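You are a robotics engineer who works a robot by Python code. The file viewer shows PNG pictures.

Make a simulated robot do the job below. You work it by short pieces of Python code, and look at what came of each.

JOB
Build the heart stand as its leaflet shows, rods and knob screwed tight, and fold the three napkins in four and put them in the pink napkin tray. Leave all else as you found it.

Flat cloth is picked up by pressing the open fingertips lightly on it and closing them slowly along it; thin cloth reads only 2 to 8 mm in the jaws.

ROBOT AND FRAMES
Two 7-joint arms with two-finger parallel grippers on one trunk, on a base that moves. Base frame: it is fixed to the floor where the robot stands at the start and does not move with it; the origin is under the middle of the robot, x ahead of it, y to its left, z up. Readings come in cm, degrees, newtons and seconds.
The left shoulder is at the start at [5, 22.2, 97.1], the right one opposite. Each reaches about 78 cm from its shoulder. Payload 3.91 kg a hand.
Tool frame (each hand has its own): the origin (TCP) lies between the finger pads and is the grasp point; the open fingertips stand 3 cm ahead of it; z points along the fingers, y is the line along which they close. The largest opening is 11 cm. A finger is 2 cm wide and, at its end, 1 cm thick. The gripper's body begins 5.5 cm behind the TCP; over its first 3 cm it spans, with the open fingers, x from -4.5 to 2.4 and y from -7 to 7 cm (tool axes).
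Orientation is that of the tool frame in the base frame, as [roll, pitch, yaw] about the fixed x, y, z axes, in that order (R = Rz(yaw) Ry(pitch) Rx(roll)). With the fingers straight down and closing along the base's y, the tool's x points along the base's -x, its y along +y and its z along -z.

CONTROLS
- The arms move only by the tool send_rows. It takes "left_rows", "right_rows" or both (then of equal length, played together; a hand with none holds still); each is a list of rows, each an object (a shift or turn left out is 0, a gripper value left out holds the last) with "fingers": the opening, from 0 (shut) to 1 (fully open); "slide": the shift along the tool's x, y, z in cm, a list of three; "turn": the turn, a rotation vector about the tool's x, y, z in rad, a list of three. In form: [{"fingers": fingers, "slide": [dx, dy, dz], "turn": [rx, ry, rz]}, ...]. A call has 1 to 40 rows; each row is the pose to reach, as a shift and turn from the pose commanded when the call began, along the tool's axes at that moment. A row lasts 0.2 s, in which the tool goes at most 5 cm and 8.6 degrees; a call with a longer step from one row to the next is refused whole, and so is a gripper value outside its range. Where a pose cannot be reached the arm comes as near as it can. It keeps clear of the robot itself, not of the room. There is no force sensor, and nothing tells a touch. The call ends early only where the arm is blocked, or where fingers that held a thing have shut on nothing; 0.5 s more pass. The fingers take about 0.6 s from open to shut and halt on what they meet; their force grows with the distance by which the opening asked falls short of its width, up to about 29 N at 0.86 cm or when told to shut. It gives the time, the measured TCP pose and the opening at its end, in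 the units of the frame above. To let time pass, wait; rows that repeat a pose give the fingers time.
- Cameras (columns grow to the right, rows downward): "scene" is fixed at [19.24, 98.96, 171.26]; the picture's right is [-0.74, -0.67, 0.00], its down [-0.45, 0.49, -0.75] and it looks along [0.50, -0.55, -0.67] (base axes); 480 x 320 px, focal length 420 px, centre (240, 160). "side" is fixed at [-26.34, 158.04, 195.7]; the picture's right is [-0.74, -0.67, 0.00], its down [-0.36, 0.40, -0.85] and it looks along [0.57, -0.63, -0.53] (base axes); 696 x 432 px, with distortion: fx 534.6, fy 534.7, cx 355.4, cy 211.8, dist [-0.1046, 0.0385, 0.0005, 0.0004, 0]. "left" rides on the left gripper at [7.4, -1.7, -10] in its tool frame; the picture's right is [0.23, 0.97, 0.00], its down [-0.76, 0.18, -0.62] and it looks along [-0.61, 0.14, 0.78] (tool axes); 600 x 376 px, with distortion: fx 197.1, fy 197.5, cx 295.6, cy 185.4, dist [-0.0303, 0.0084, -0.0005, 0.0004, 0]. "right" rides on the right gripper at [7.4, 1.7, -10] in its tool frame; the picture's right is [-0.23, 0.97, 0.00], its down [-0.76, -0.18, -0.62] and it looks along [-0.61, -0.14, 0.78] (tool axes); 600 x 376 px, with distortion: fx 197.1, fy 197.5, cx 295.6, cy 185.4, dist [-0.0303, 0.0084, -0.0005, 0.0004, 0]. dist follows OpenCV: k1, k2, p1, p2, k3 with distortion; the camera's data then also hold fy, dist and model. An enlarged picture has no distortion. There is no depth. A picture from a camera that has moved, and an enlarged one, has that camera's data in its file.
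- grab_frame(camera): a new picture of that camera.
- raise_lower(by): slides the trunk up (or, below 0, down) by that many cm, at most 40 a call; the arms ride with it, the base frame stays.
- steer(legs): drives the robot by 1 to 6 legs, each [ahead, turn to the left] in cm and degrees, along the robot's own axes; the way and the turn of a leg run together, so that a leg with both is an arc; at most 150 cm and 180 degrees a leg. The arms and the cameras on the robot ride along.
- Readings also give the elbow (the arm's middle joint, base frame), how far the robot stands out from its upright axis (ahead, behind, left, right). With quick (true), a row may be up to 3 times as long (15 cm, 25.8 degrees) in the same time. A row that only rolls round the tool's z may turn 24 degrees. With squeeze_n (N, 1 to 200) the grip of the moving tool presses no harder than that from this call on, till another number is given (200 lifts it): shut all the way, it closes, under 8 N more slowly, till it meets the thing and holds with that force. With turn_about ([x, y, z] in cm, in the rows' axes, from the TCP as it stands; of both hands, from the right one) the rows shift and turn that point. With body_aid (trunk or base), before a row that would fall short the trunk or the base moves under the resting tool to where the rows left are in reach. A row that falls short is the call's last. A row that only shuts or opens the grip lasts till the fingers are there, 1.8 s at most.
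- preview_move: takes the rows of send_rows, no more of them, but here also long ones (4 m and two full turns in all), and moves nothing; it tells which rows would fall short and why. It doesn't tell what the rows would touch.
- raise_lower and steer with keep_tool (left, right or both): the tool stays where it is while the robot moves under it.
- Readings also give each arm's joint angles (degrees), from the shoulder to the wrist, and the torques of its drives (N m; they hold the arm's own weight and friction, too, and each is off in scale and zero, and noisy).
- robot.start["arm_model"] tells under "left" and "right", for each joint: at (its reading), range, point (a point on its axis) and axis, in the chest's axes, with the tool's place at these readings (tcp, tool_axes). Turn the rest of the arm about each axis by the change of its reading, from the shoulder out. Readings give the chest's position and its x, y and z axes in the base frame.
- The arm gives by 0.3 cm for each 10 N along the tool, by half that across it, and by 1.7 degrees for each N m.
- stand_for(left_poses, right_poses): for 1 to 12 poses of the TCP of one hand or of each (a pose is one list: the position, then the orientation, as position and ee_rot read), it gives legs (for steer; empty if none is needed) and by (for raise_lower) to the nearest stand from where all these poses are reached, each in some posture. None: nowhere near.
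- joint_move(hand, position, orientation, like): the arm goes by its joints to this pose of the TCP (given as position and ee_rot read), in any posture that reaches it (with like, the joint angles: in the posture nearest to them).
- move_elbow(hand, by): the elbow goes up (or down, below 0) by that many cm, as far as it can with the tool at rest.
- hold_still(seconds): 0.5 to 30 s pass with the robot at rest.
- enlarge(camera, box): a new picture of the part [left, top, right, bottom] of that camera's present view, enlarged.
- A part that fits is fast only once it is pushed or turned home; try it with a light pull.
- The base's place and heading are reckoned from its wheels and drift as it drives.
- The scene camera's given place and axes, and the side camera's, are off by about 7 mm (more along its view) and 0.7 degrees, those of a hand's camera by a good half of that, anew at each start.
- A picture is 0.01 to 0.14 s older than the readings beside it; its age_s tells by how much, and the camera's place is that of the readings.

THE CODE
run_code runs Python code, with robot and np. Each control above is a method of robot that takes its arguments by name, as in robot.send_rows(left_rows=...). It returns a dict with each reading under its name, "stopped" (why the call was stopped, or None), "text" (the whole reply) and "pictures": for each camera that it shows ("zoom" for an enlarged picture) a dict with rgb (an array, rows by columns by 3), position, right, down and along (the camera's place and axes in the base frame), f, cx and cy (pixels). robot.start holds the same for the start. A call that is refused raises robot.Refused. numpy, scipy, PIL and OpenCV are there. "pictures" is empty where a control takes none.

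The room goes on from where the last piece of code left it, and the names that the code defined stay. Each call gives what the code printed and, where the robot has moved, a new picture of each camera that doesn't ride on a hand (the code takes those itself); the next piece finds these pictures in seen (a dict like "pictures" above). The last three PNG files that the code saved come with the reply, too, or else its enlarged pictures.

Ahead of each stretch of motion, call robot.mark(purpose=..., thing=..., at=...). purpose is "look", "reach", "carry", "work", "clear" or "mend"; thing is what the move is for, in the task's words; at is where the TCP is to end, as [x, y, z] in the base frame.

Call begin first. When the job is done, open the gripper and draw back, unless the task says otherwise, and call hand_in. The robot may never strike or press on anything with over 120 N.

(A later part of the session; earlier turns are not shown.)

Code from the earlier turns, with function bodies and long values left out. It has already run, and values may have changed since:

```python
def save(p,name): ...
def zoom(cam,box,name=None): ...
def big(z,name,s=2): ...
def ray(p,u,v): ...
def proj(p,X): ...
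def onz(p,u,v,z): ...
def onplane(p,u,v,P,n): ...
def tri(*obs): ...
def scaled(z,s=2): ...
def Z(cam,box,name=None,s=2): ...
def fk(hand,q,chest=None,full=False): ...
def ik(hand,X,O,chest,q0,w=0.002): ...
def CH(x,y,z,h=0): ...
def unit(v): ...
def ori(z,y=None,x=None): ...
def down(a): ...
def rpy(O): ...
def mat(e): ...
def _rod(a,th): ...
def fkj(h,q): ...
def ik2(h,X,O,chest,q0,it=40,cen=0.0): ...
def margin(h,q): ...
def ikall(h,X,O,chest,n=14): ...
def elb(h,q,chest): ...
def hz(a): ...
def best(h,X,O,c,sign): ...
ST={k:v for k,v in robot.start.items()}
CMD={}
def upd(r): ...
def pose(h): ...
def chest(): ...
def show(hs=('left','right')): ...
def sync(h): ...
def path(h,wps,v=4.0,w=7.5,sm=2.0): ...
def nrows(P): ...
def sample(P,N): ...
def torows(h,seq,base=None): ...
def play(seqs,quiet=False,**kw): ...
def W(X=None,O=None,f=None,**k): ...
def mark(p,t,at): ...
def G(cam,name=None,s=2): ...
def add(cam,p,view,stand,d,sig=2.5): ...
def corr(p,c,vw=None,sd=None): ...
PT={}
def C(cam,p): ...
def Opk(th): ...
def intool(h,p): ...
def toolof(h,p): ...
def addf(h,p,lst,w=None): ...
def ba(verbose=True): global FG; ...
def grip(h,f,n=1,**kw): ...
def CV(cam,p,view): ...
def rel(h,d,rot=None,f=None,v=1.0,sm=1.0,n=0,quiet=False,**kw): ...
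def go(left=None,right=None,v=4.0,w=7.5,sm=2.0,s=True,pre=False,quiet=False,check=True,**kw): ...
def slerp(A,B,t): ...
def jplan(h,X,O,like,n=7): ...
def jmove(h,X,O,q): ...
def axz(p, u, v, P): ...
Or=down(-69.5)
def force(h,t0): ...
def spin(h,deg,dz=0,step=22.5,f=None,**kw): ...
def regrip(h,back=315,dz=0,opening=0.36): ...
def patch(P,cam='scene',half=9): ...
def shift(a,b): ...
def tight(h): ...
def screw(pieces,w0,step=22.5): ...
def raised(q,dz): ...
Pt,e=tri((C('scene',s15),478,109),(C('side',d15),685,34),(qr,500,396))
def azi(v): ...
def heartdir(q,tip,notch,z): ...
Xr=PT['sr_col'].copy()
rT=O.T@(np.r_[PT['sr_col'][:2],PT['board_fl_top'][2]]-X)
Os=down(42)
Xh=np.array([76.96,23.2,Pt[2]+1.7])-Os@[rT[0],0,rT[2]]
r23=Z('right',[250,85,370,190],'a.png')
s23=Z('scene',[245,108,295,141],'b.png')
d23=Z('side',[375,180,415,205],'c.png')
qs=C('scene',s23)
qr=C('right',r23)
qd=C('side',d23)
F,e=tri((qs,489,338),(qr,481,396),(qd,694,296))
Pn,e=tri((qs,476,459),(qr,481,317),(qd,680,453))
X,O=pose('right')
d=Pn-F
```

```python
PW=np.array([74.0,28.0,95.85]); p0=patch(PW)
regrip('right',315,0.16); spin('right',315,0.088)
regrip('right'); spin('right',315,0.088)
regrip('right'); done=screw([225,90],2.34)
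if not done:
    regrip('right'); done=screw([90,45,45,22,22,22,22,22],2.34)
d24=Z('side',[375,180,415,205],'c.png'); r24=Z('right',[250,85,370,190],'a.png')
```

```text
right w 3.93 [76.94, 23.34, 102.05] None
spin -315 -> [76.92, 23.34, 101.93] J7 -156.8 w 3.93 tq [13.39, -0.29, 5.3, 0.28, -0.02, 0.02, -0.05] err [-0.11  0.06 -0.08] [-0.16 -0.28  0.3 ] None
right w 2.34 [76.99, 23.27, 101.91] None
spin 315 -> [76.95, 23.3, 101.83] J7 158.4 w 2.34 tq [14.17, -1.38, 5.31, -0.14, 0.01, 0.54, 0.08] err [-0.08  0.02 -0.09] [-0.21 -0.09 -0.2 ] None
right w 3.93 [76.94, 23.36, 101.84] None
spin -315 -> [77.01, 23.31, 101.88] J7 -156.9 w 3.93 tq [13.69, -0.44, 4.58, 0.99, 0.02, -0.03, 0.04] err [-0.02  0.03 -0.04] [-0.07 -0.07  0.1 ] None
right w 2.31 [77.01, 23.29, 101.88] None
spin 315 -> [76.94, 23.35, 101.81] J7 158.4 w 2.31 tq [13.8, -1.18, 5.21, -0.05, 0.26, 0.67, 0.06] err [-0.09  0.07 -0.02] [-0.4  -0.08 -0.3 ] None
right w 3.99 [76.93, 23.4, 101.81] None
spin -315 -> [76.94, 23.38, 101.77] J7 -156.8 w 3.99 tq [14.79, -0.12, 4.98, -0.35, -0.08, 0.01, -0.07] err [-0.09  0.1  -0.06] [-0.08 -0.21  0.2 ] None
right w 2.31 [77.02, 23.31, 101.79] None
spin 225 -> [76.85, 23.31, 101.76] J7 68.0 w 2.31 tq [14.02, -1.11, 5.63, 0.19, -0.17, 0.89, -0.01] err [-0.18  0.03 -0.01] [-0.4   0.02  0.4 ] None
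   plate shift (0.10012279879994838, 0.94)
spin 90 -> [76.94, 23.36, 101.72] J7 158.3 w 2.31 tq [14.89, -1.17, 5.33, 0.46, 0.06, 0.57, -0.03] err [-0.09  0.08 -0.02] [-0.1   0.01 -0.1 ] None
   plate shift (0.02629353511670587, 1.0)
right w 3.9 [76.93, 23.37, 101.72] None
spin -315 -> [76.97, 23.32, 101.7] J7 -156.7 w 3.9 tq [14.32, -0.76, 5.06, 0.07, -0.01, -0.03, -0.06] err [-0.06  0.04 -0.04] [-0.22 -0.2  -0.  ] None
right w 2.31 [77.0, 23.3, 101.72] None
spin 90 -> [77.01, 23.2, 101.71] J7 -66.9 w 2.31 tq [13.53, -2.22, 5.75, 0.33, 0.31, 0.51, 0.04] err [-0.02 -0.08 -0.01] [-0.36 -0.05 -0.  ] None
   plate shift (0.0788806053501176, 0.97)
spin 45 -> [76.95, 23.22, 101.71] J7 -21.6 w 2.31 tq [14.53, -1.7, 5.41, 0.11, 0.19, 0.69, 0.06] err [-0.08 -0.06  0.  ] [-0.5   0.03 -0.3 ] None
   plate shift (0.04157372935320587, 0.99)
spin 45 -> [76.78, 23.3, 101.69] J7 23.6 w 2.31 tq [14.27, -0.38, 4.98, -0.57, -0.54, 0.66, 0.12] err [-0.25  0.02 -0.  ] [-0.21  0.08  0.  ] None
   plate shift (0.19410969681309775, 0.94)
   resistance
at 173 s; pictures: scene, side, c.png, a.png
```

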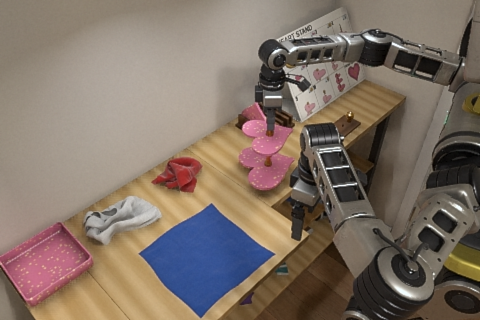

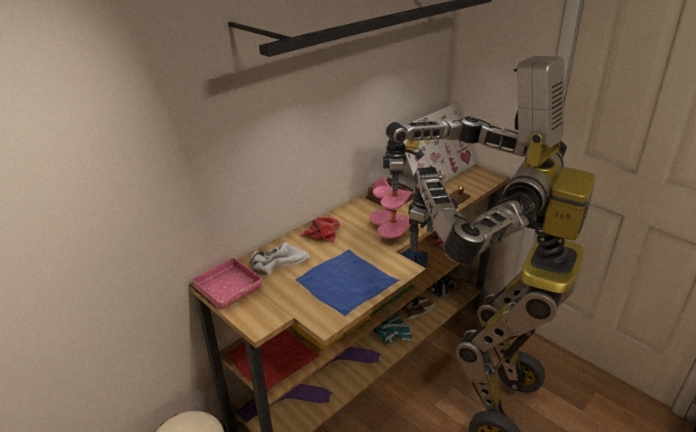

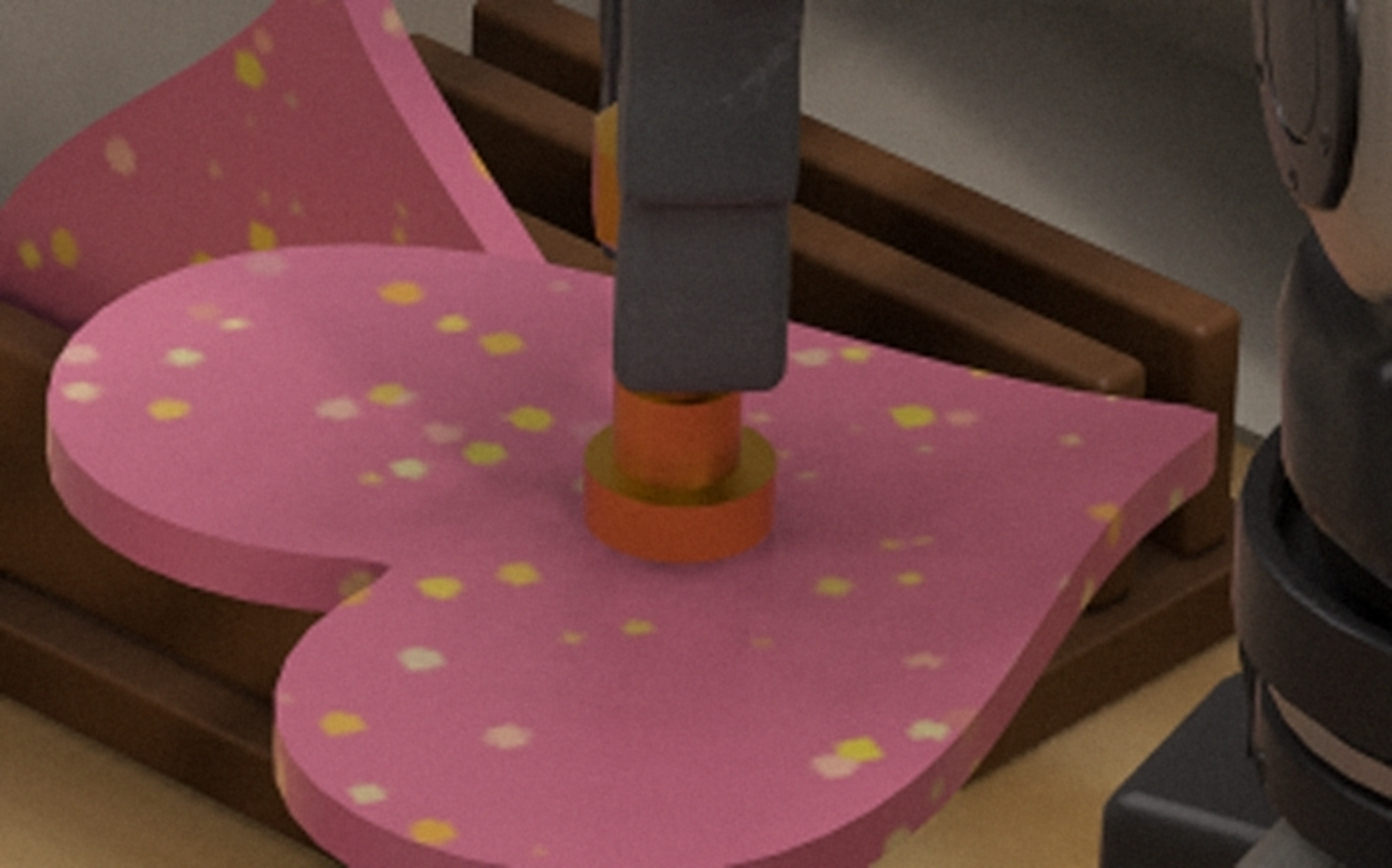

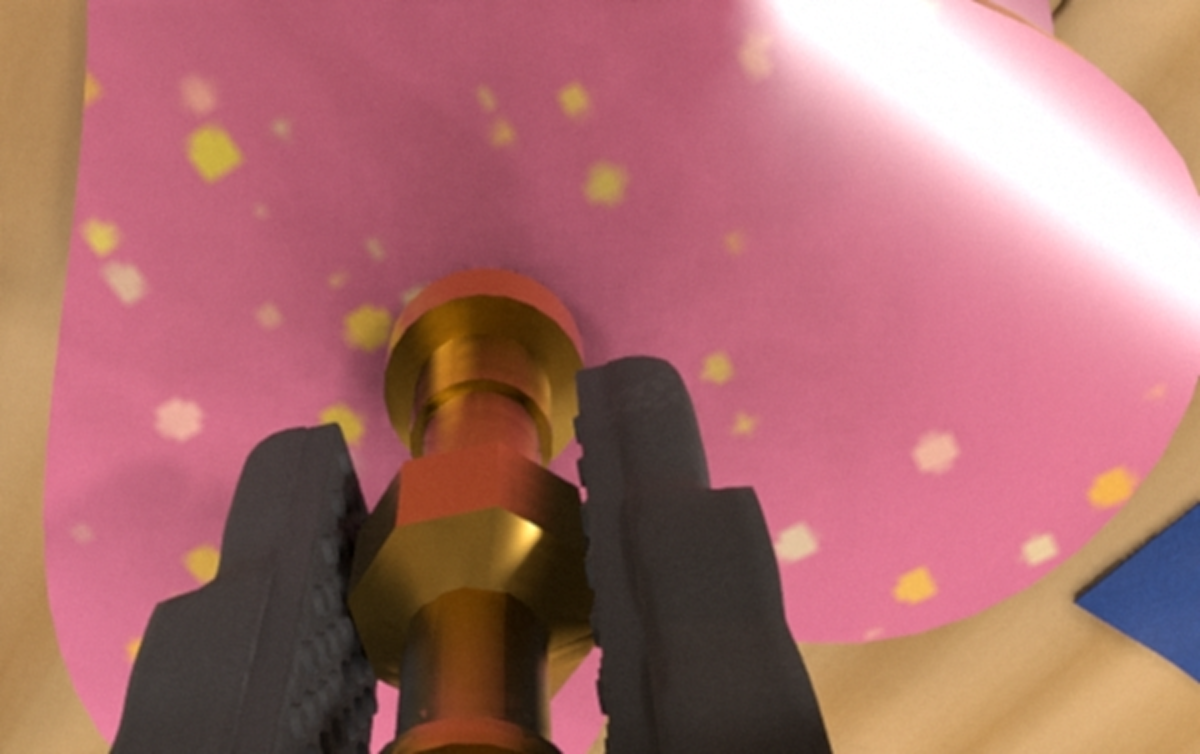

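```python
p0=patch(PW)
for a in (16,10,10):
    spin('right',a,0,step=5); t,lag,w=tight('right'); sh=shift(p0,patch(PW)); print('   ',sh)
    if sh[0]>0.4 or sh[1]<0.7: break
d24=Z('side',[370,180,420,245],'c.png'); r24=Z('right',[250,85,370,190],'a.png')
```

```text
spin 16 -> [77.02, 23.35, 101.68] J7 39.0 w 2.31 tq [13.28, -1.08, 4.74, 0.88, 0.56, -0.26, 0.2] err [-0.01  0.07 -0.01] [-0.09 -0.04  0.3 ] None
    (1.32957960337199, 0.74)
at 174 s; pictures: scene, side, c.png, a.png
```

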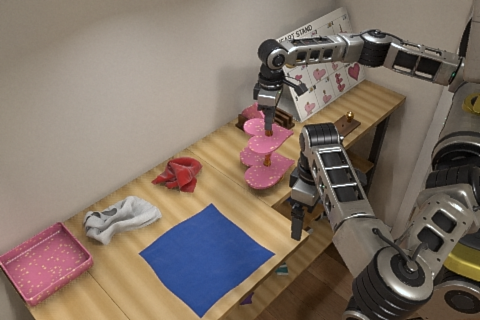

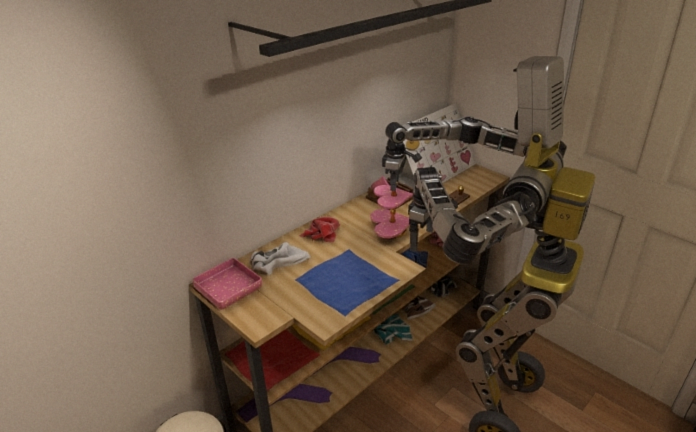

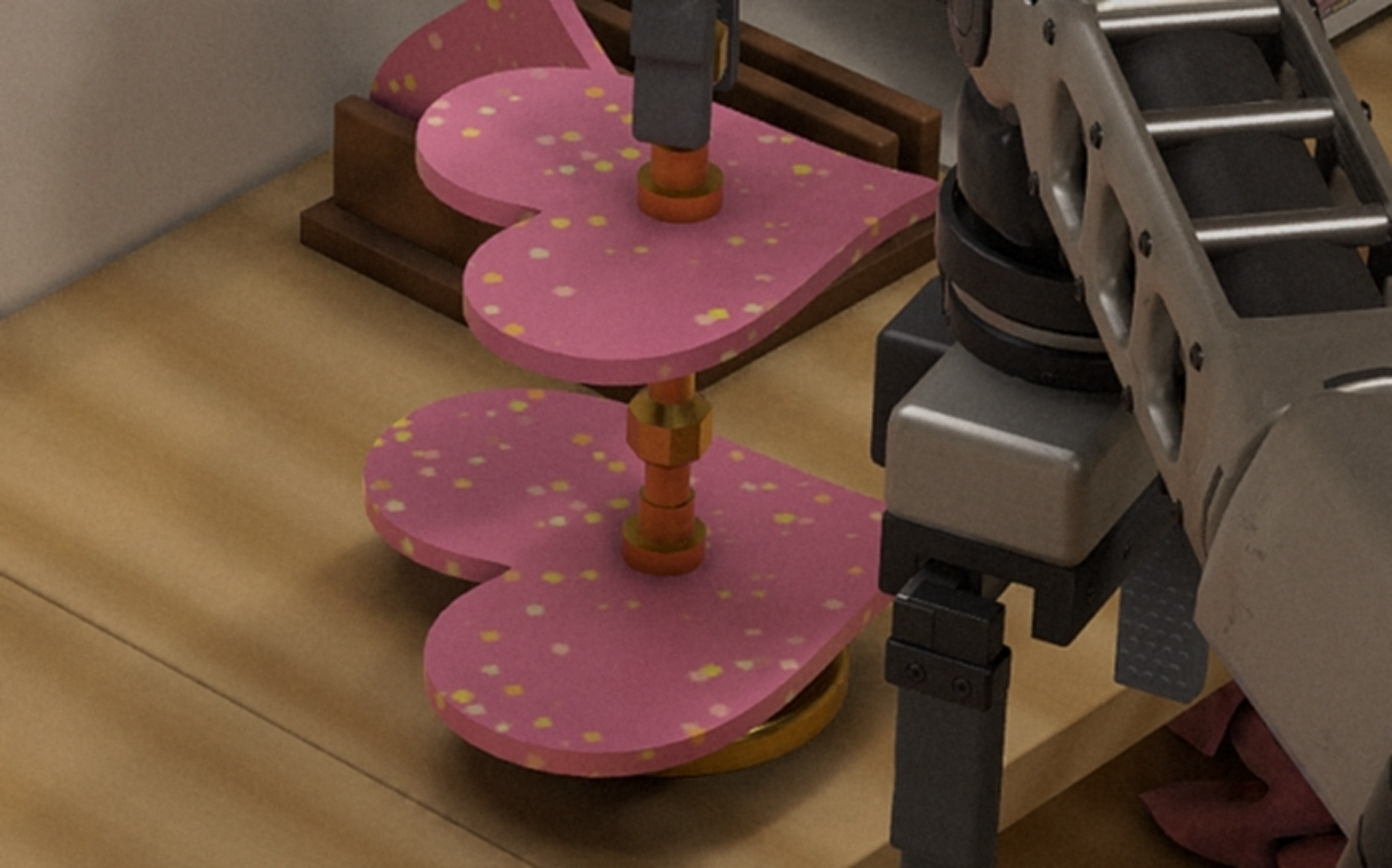

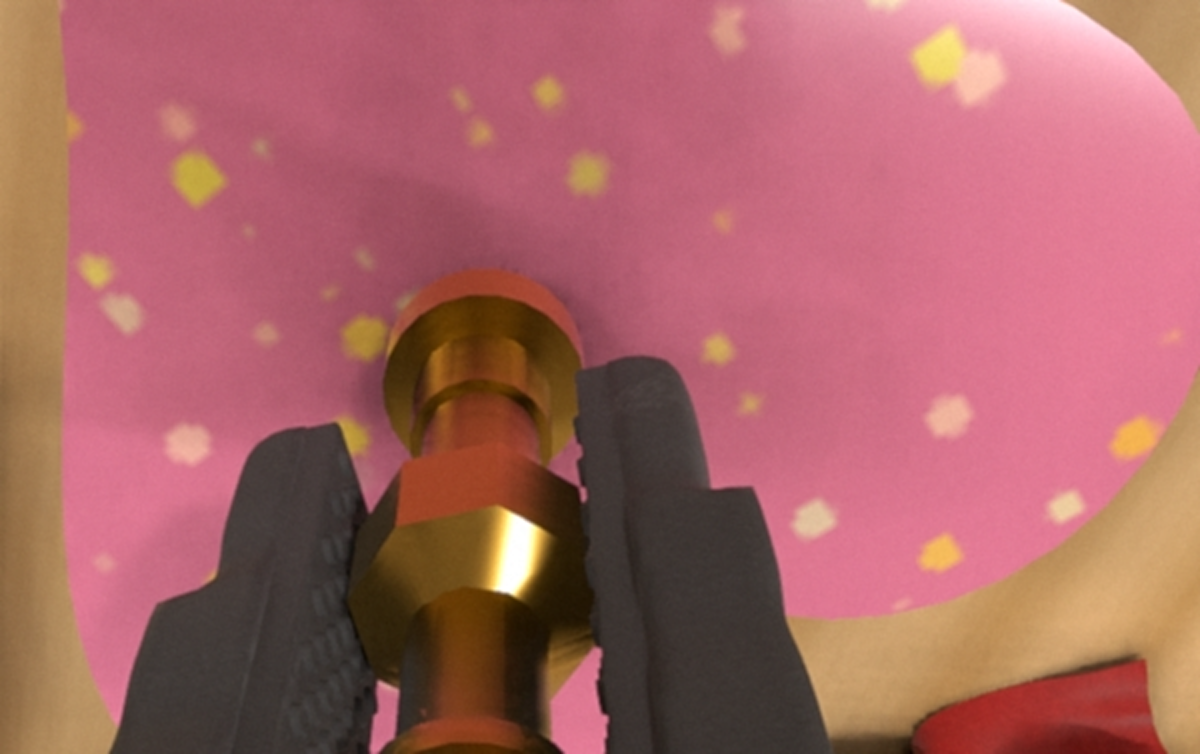

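```python
rel('right',[0,0,-0.45],v=0.3)
p0=patch(PW)
for a in (10,10,10,8):
    spin('right',a,0,step=5); t,lag,w=tight('right'); sh=shift(p0,patch(PW)); print('   ',sh)
    if sh[0]>0.4 or sh[1]<0.7: break
d24=Z('side',[370,180,420,245],'c.png'); r24=Z('right',[250,85,370,190],'a.png')
```

```text
right [77.01, 23.35, 101.68] [-179.9, 0.0, -153.9] w 2.31 q [95.9, -2.9, -86.3, 49.7, 92.3, -96.5, 38.9] tq [8.24, -1.49, 2.55, 1.3, 0.33, 0.07, 0.07] elb [63.2, -1.7, 117.4]
t 174.4 stopped None base [25.3, 9.24, 12.3] chest [25.5, 9.36, 114.18]
right err [-0.02  0.07  0.44] [-0.09 -0.04  0.1 ]
spin 10 -> [77.0, 23.36, 101.68] J7 49.1 w 2.31 tq [9.24, -0.75, 2.71, 0.72, 0.62, -0.41, 0.22] err [-0.03  0.08  0.44] [ 0.04 -0.51  0.4 ] None
    (0.5766622448860224, 0.98)
at 175 s; pictures: scene, side, c.png, a.png
```

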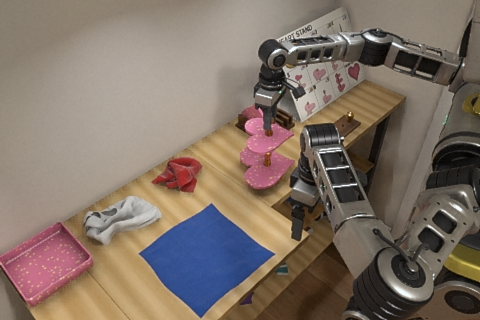

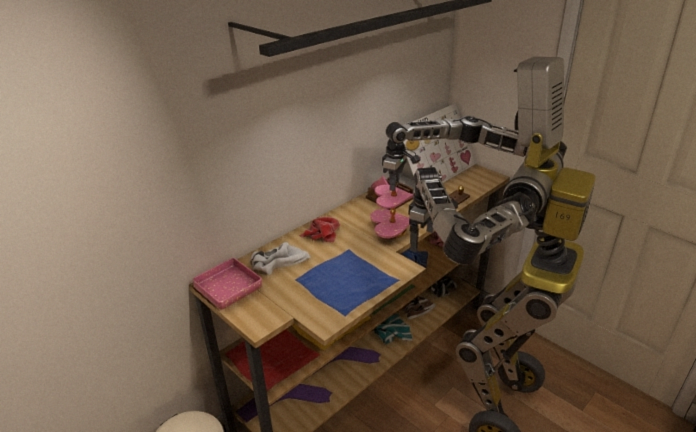

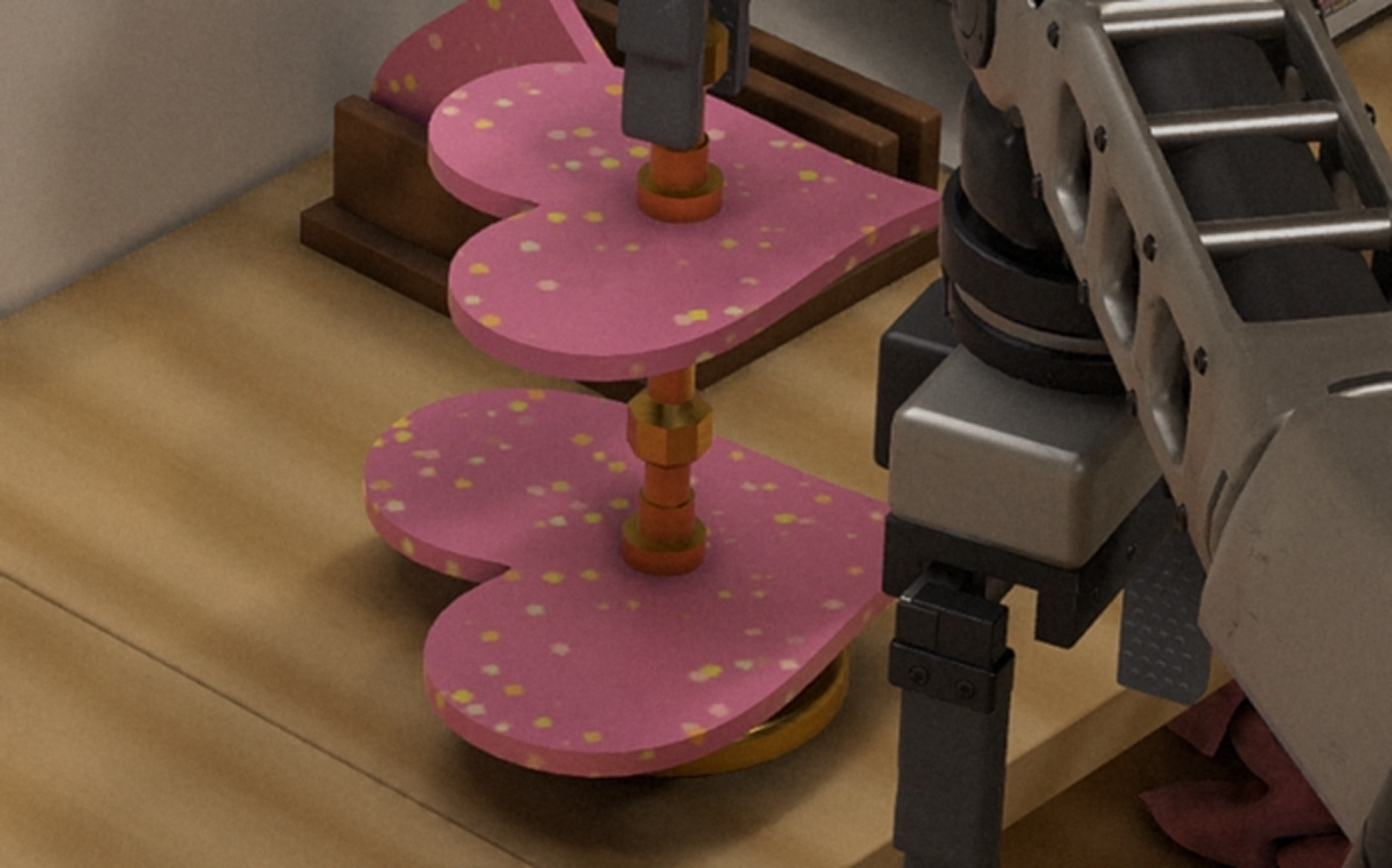

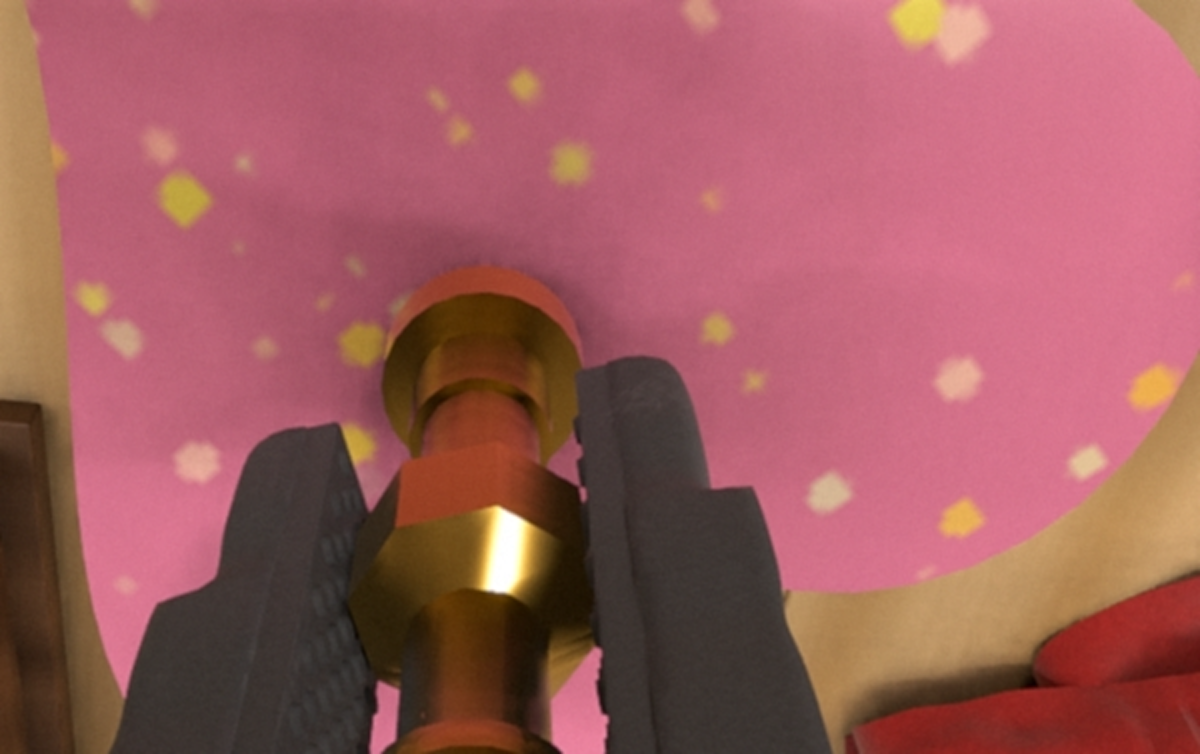

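```python
qd=C('side',d24)
def dirs(q,z,pp): 
    P=[onz(q,*p,z) for p in pp]; return azi(P[0]-P[1]),azi(P[2]-P[1]),np.linalg.norm(P[0]-P[1])
print('L',dirs(qd,84.1,[(785,518),(489,636),(711,671)])); print('M',dirs(qd,95.8,[(807,175),(479,268),(697,315)]))
print('orig',azi(PT['A_s1']-PT['A_s2']),azi(PT['A_s4']-PT['A_s2']))
Z('scene',[230,110,320,200],'a.png'); G('left','b.png');
```

```text
L (np.float64(257.02972268770407), np.float64(206.17185785933506), np.float64(10.62363293755717))
M (np.float64(250.50580975377093), np.float64(199.0412915645238), np.float64(10.558610658131887))
orig 280.3555052353029 243.02753594798952
at 175 s; pictures: a.png, b.png
```

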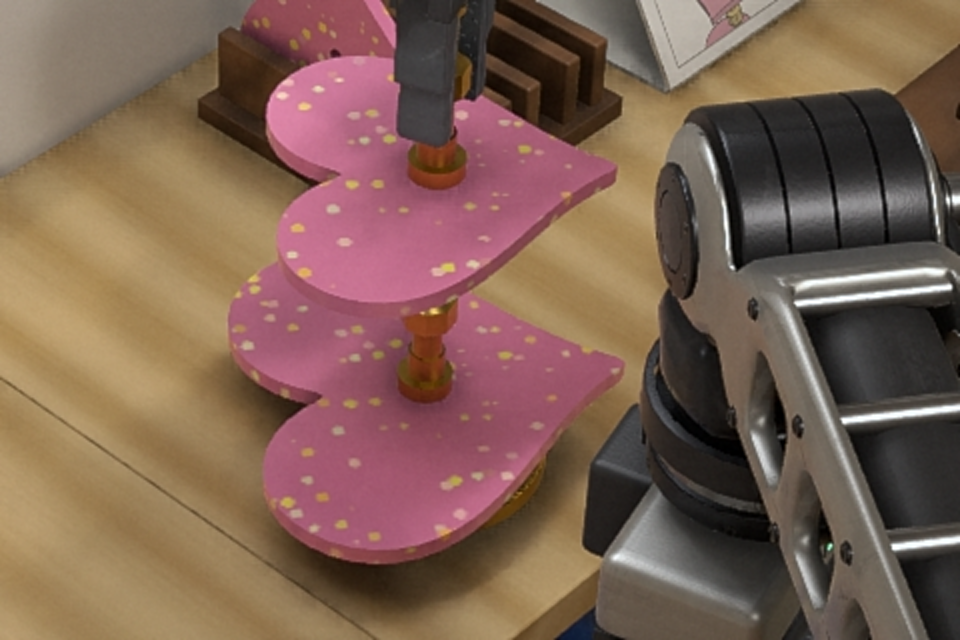

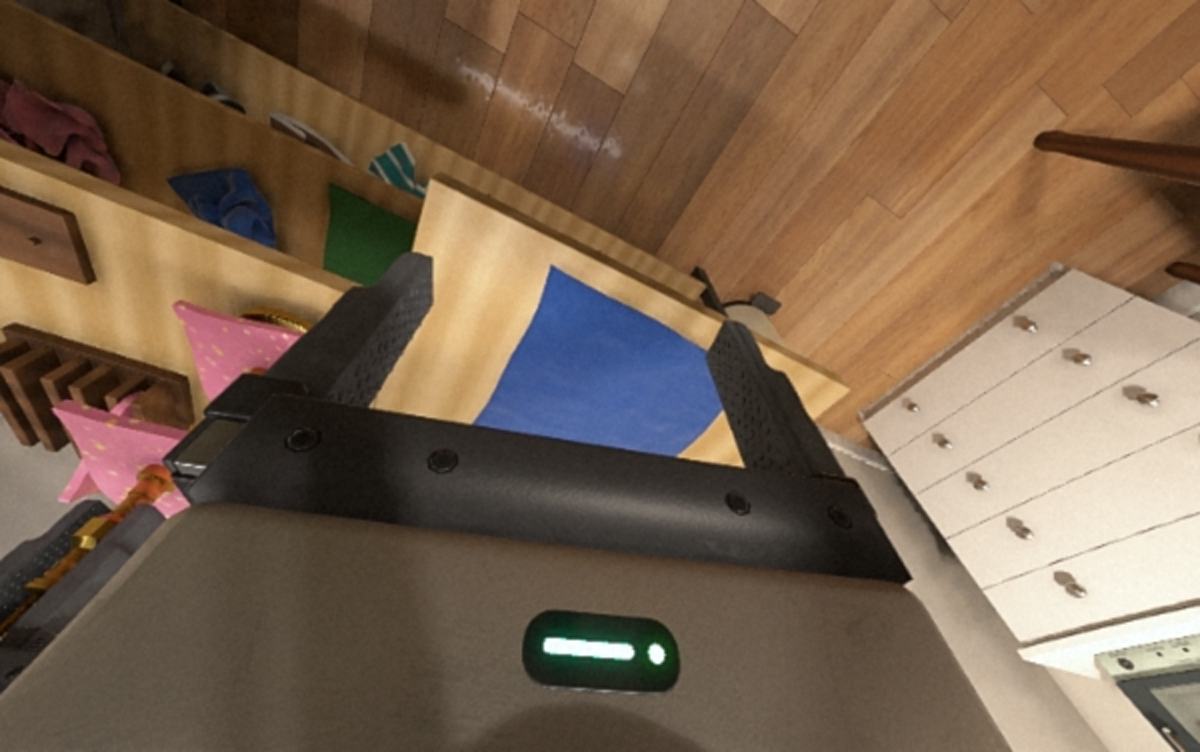

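```python
s25=Z('scene',[235,108,305,155],'a.png'); s26=Z('scene',[235,140,305,187],'b.png')
AX=np.array([77.0,23.3,95.45]); th=224
def loc(a,b,th): return AX+a*hz(th)+b*hz(th-90)
Cp=loc(6.2,1.0,th); nrm=0.58*hz(th)+0.82*hz(th-90); print(Cp,azi(nrm))
for tilt in (20,35):
    zt=-nrm*np.cos(np.radians(tilt))+np.array([0,0,-np.sin(np.radians(tilt))])
    for nm,Ot in [('cam down',ori(zt,x=[0,0,-1])),('cam left',ori(zt,y=[0,0,1])),('cam right',ori(zt,y=[0,0,-1])),('cam up',ori(zt,x=[0,0,1]))]:
        Xc=Cp+[0,0,0.3]-3*zt
        print(tilt,nm,end=' '); go(left=[W(Xc+4*nrm+[0,0,1],Ot,f=0),W(Xc,v=1)],pre=True)
```

```text
[71.85 19.71 95.45] 169.2724214485984
20 cam down 16 rows: left hand would fall short: row 5, 6, 7, 8, 9, 10, 11, 12, 13, 14, 15, 16 (row 5: joint 4 at its end (1 is at the shoulder); short by 2.0 cm and 5.0 degrees; another posture of the arm reaches the last pose; with body_aid the robot looks for a place from which
20 cam left 23 rows: left hand would fall short: row 7, 8, 9, 10, 11, 12, 13, 14, 15, 16, 17, 18, 19, 20, 21, 22, 23 (row 7: joint 4 at its end (1 is at the shoulder); short by 1.7 cm and 8.0 degrees; another posture of the arm reaches the last pose; with body_aid the robot looks 
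20 cam right 19 rows: left hand would fall short: row 9, 10, 11, 12, 13, 14, 15, 16, 17, 18, 19 (row 9: joint 4 at its end (1 is at the shoulder); short by 2.3 cm and 8.0 degrees; another posture of the arm reaches the last pose; with body_aid the robot looks for a place from which
20 cam up 28 rows: left hand would fall short: row 21, 22, 23, 24, 25, 26, 27, 28 (row 21: joint 4, 5 at its end (1 is at the shoulder); short by 1.1 cm and 6.0 degrees; another posture of the arm reaches the last pose; with body_aid the robot looks for a place from which the ro
35 cam down 15 rows: every row is in reach
35 cam left 23 rows: every row is in reach
35 cam right 18 rows: every row is in reach
35 cam up 28 rows: every row is in reach
at 175 s; pictures: scene, side, a.png, b.png
```

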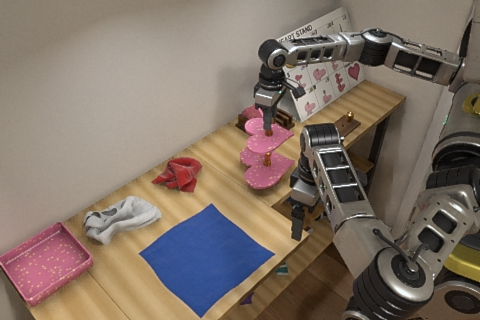

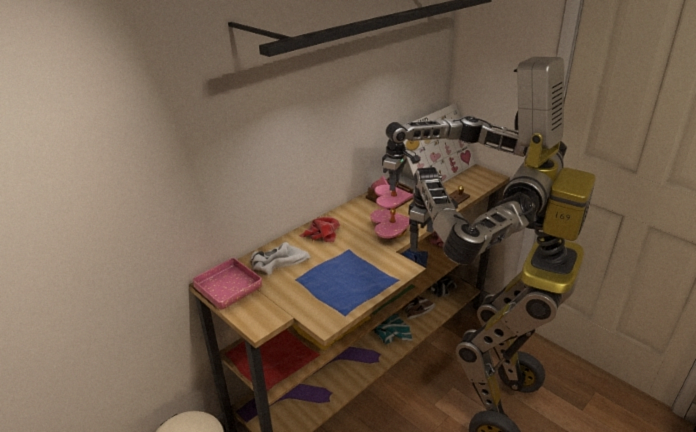

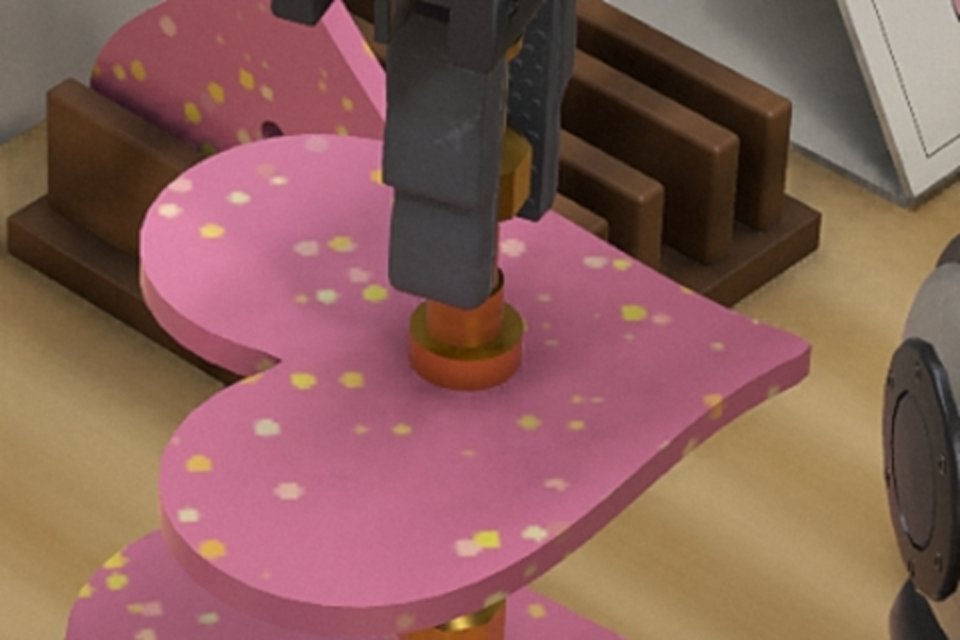

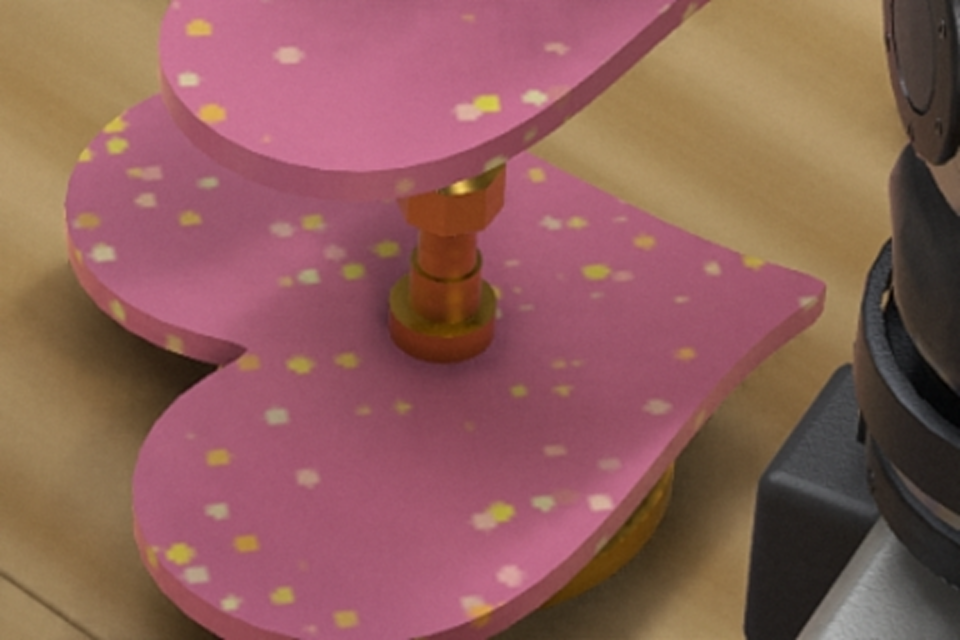

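```python
q=C('scene',s25); c=onz(q,467,327,96.7); print(c); bias=np.array([77.0,23.3,96.7])-c
E=[onz(q,*p,95.82)+bias for p in [(811,345),(760,369),(713,397),(667,442),(600,497)]]; print(E)
print('M',heartdir(q,(811,345),(282,359),95.82),'L',heartdir(C('scene',s26),(825,284),(247,346),84.15))
Cp=E[1]; nrm=unit(np.cross(E[2]-E[0],[0,0,-1])); print(nrm,azi(nrm))
if nrm@(Cp-AX)<0: nrm=-nrm
zt=-nrm*np.cos(np.radians(35))+np.array([0,0,-np.sin(np.radians(35))]); Ot=ori(zt,x=[0,0,-1])
Xc=Cp-3*zt-0.2*Ot[:,0]   # the plate's upper edge meets the middle of the fingertips' face
mark('reach','middle heart',Xc)
go(left=[W(Xc+4*nrm+[0,0,1],Ot,f=0),W(Xc+0.6*nrm,v=1.2)])
Z('scene',[235,95,325,155],'a.png'); Z('left',[200,60,400,185],'b.png'); Z('right',[150,60,450,248],'c.png');
```

```text
[76.99 23.48 96.7 ]
[array([71.89, 18.03, 95.82]), array([72.2 , 19.4 , 95.82]), array([72.36, 20.8 , 95.82]), array([72.16, 22.62, 95.82]), array([72.08, 24.94, 95.82])]
M 224.36825326468252 L 230.9736267553779
[-0.99  0.17  0.  ] 170.43942475268494
left [69.28, 19.81, 97.74] [179.9, 55.0, 170.1] w 0.0 q [106.3, 24.3, -117.8, 125.6, -151.1, 64.7, -75.7] tq [11.67, 0.62, 4.42, -2.22, -0.73, 0.23, -0.1] elb [49.9, 48.2, 121.0]
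t 178.1 stopped None base [25.3, 9.24, 12.3] chest [25.52, 9.37, 114.1]
left err [-0.01 -0.08  0.04] [ 0.06 -0.01 -0.26]
at 178 s; pictures: scene, side, a.png, b.png, c.png
```

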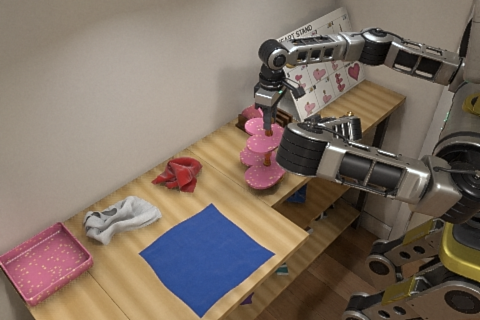

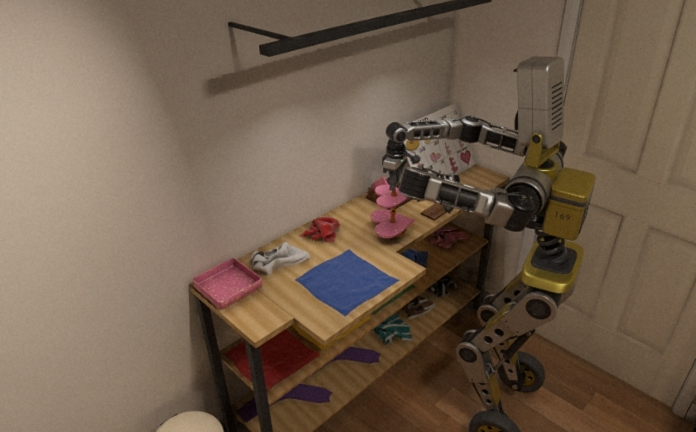

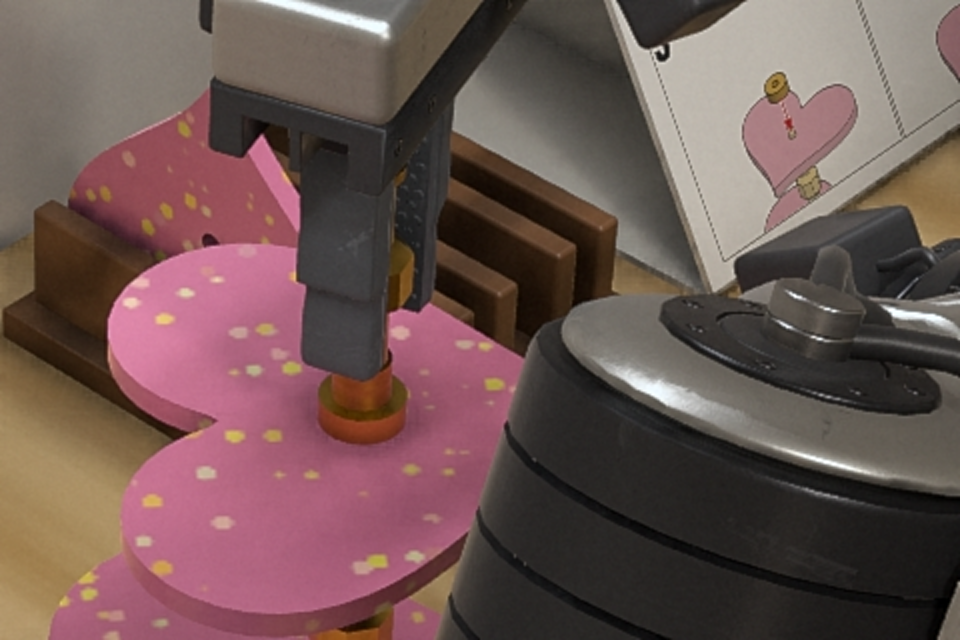

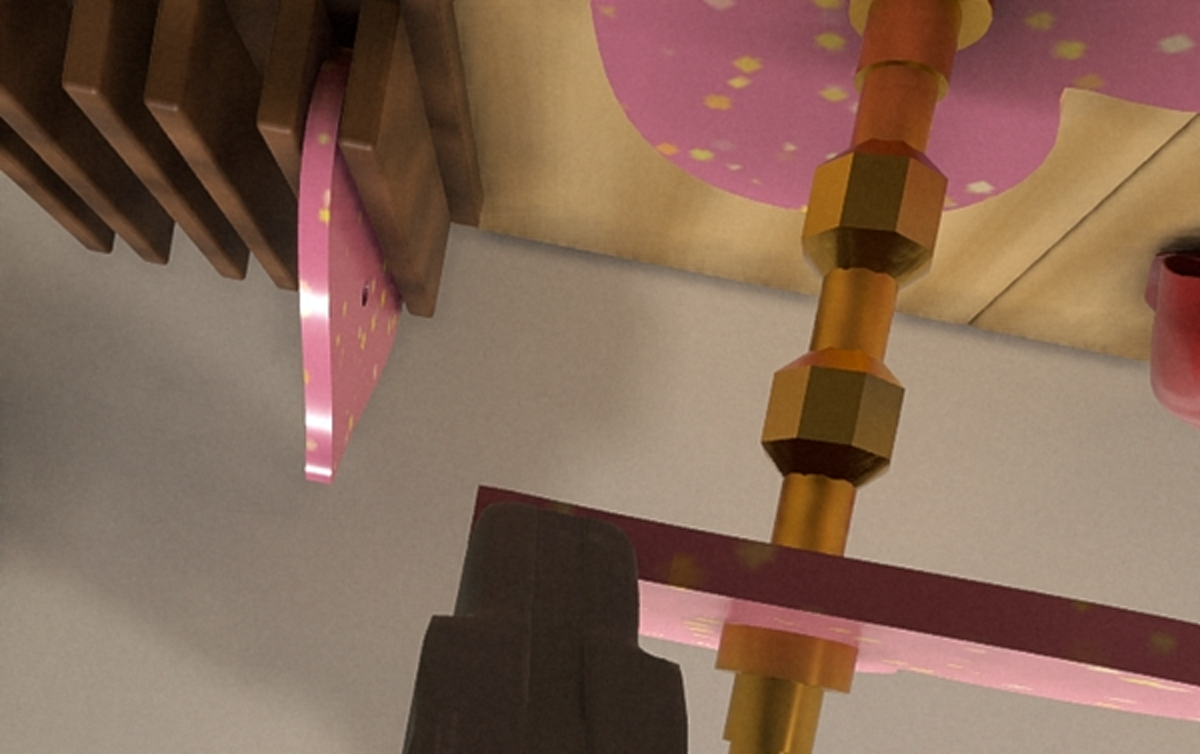

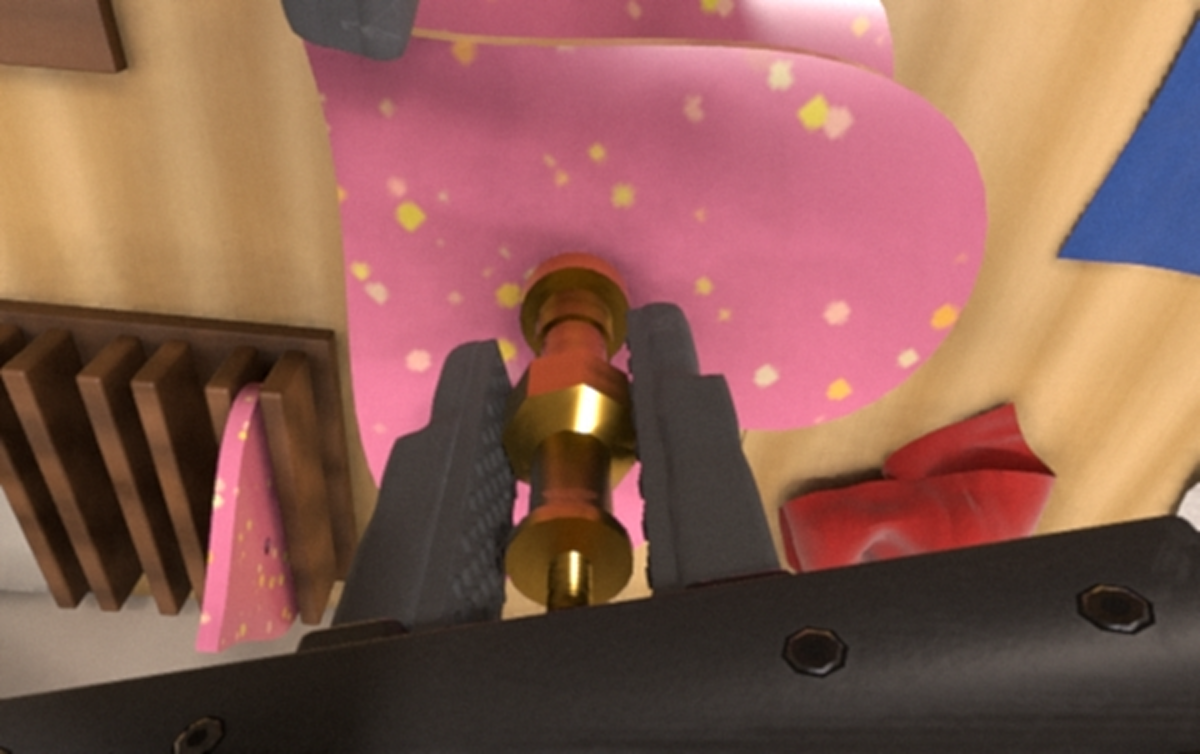

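```python
mark('work','middle heart',pose('left')[0]-1.15*nrm)
rel('left',-1.15*nrm,v=0.3); show('right')
s27=Z('scene',[235,108,305,155],'a.png'); s28=Z('scene',[235,140,305,187],'b.png'); Z('right',[150,60,450,248],'c.png');
```

```text
left [69.69, 19.61, 97.8] [-179.8, 54.3, 170.5] w 0.0 q [106.4, 23.8, -117.4, 124.2, -149.4, 63.5, -76.6] tq [13.63, 2.24, 4.92, -7.35, -2.15, 1.05, -0.23] elb [50.1, 48.0, 121.1]
t 179.5 stopped None base [25.29, 9.23, 12.3] chest [25.4, 9.37, 114.1]
left err [-0.74 -0.09  0.1 ] [ 0.    0.71 -0.1 ]
right [76.97, 23.34, 101.68] [-180.0, 0.7, -163.7] w 2.31 q [97.0, -2.4, -88.5, 50.7, 94.2, -94.9, 49.1] tq [9.11, -1.65, 3.68, 1.16, 1.05, -0.66, 0.21] elb [63.2, -2.0, 117.8]
t 179.5 stopped None base [25.29, 9.23, 12.3] chest [25.4, 9.37, 114.1]
at 179 s; pictures: scene, side, a.png, b.png, c.png
```

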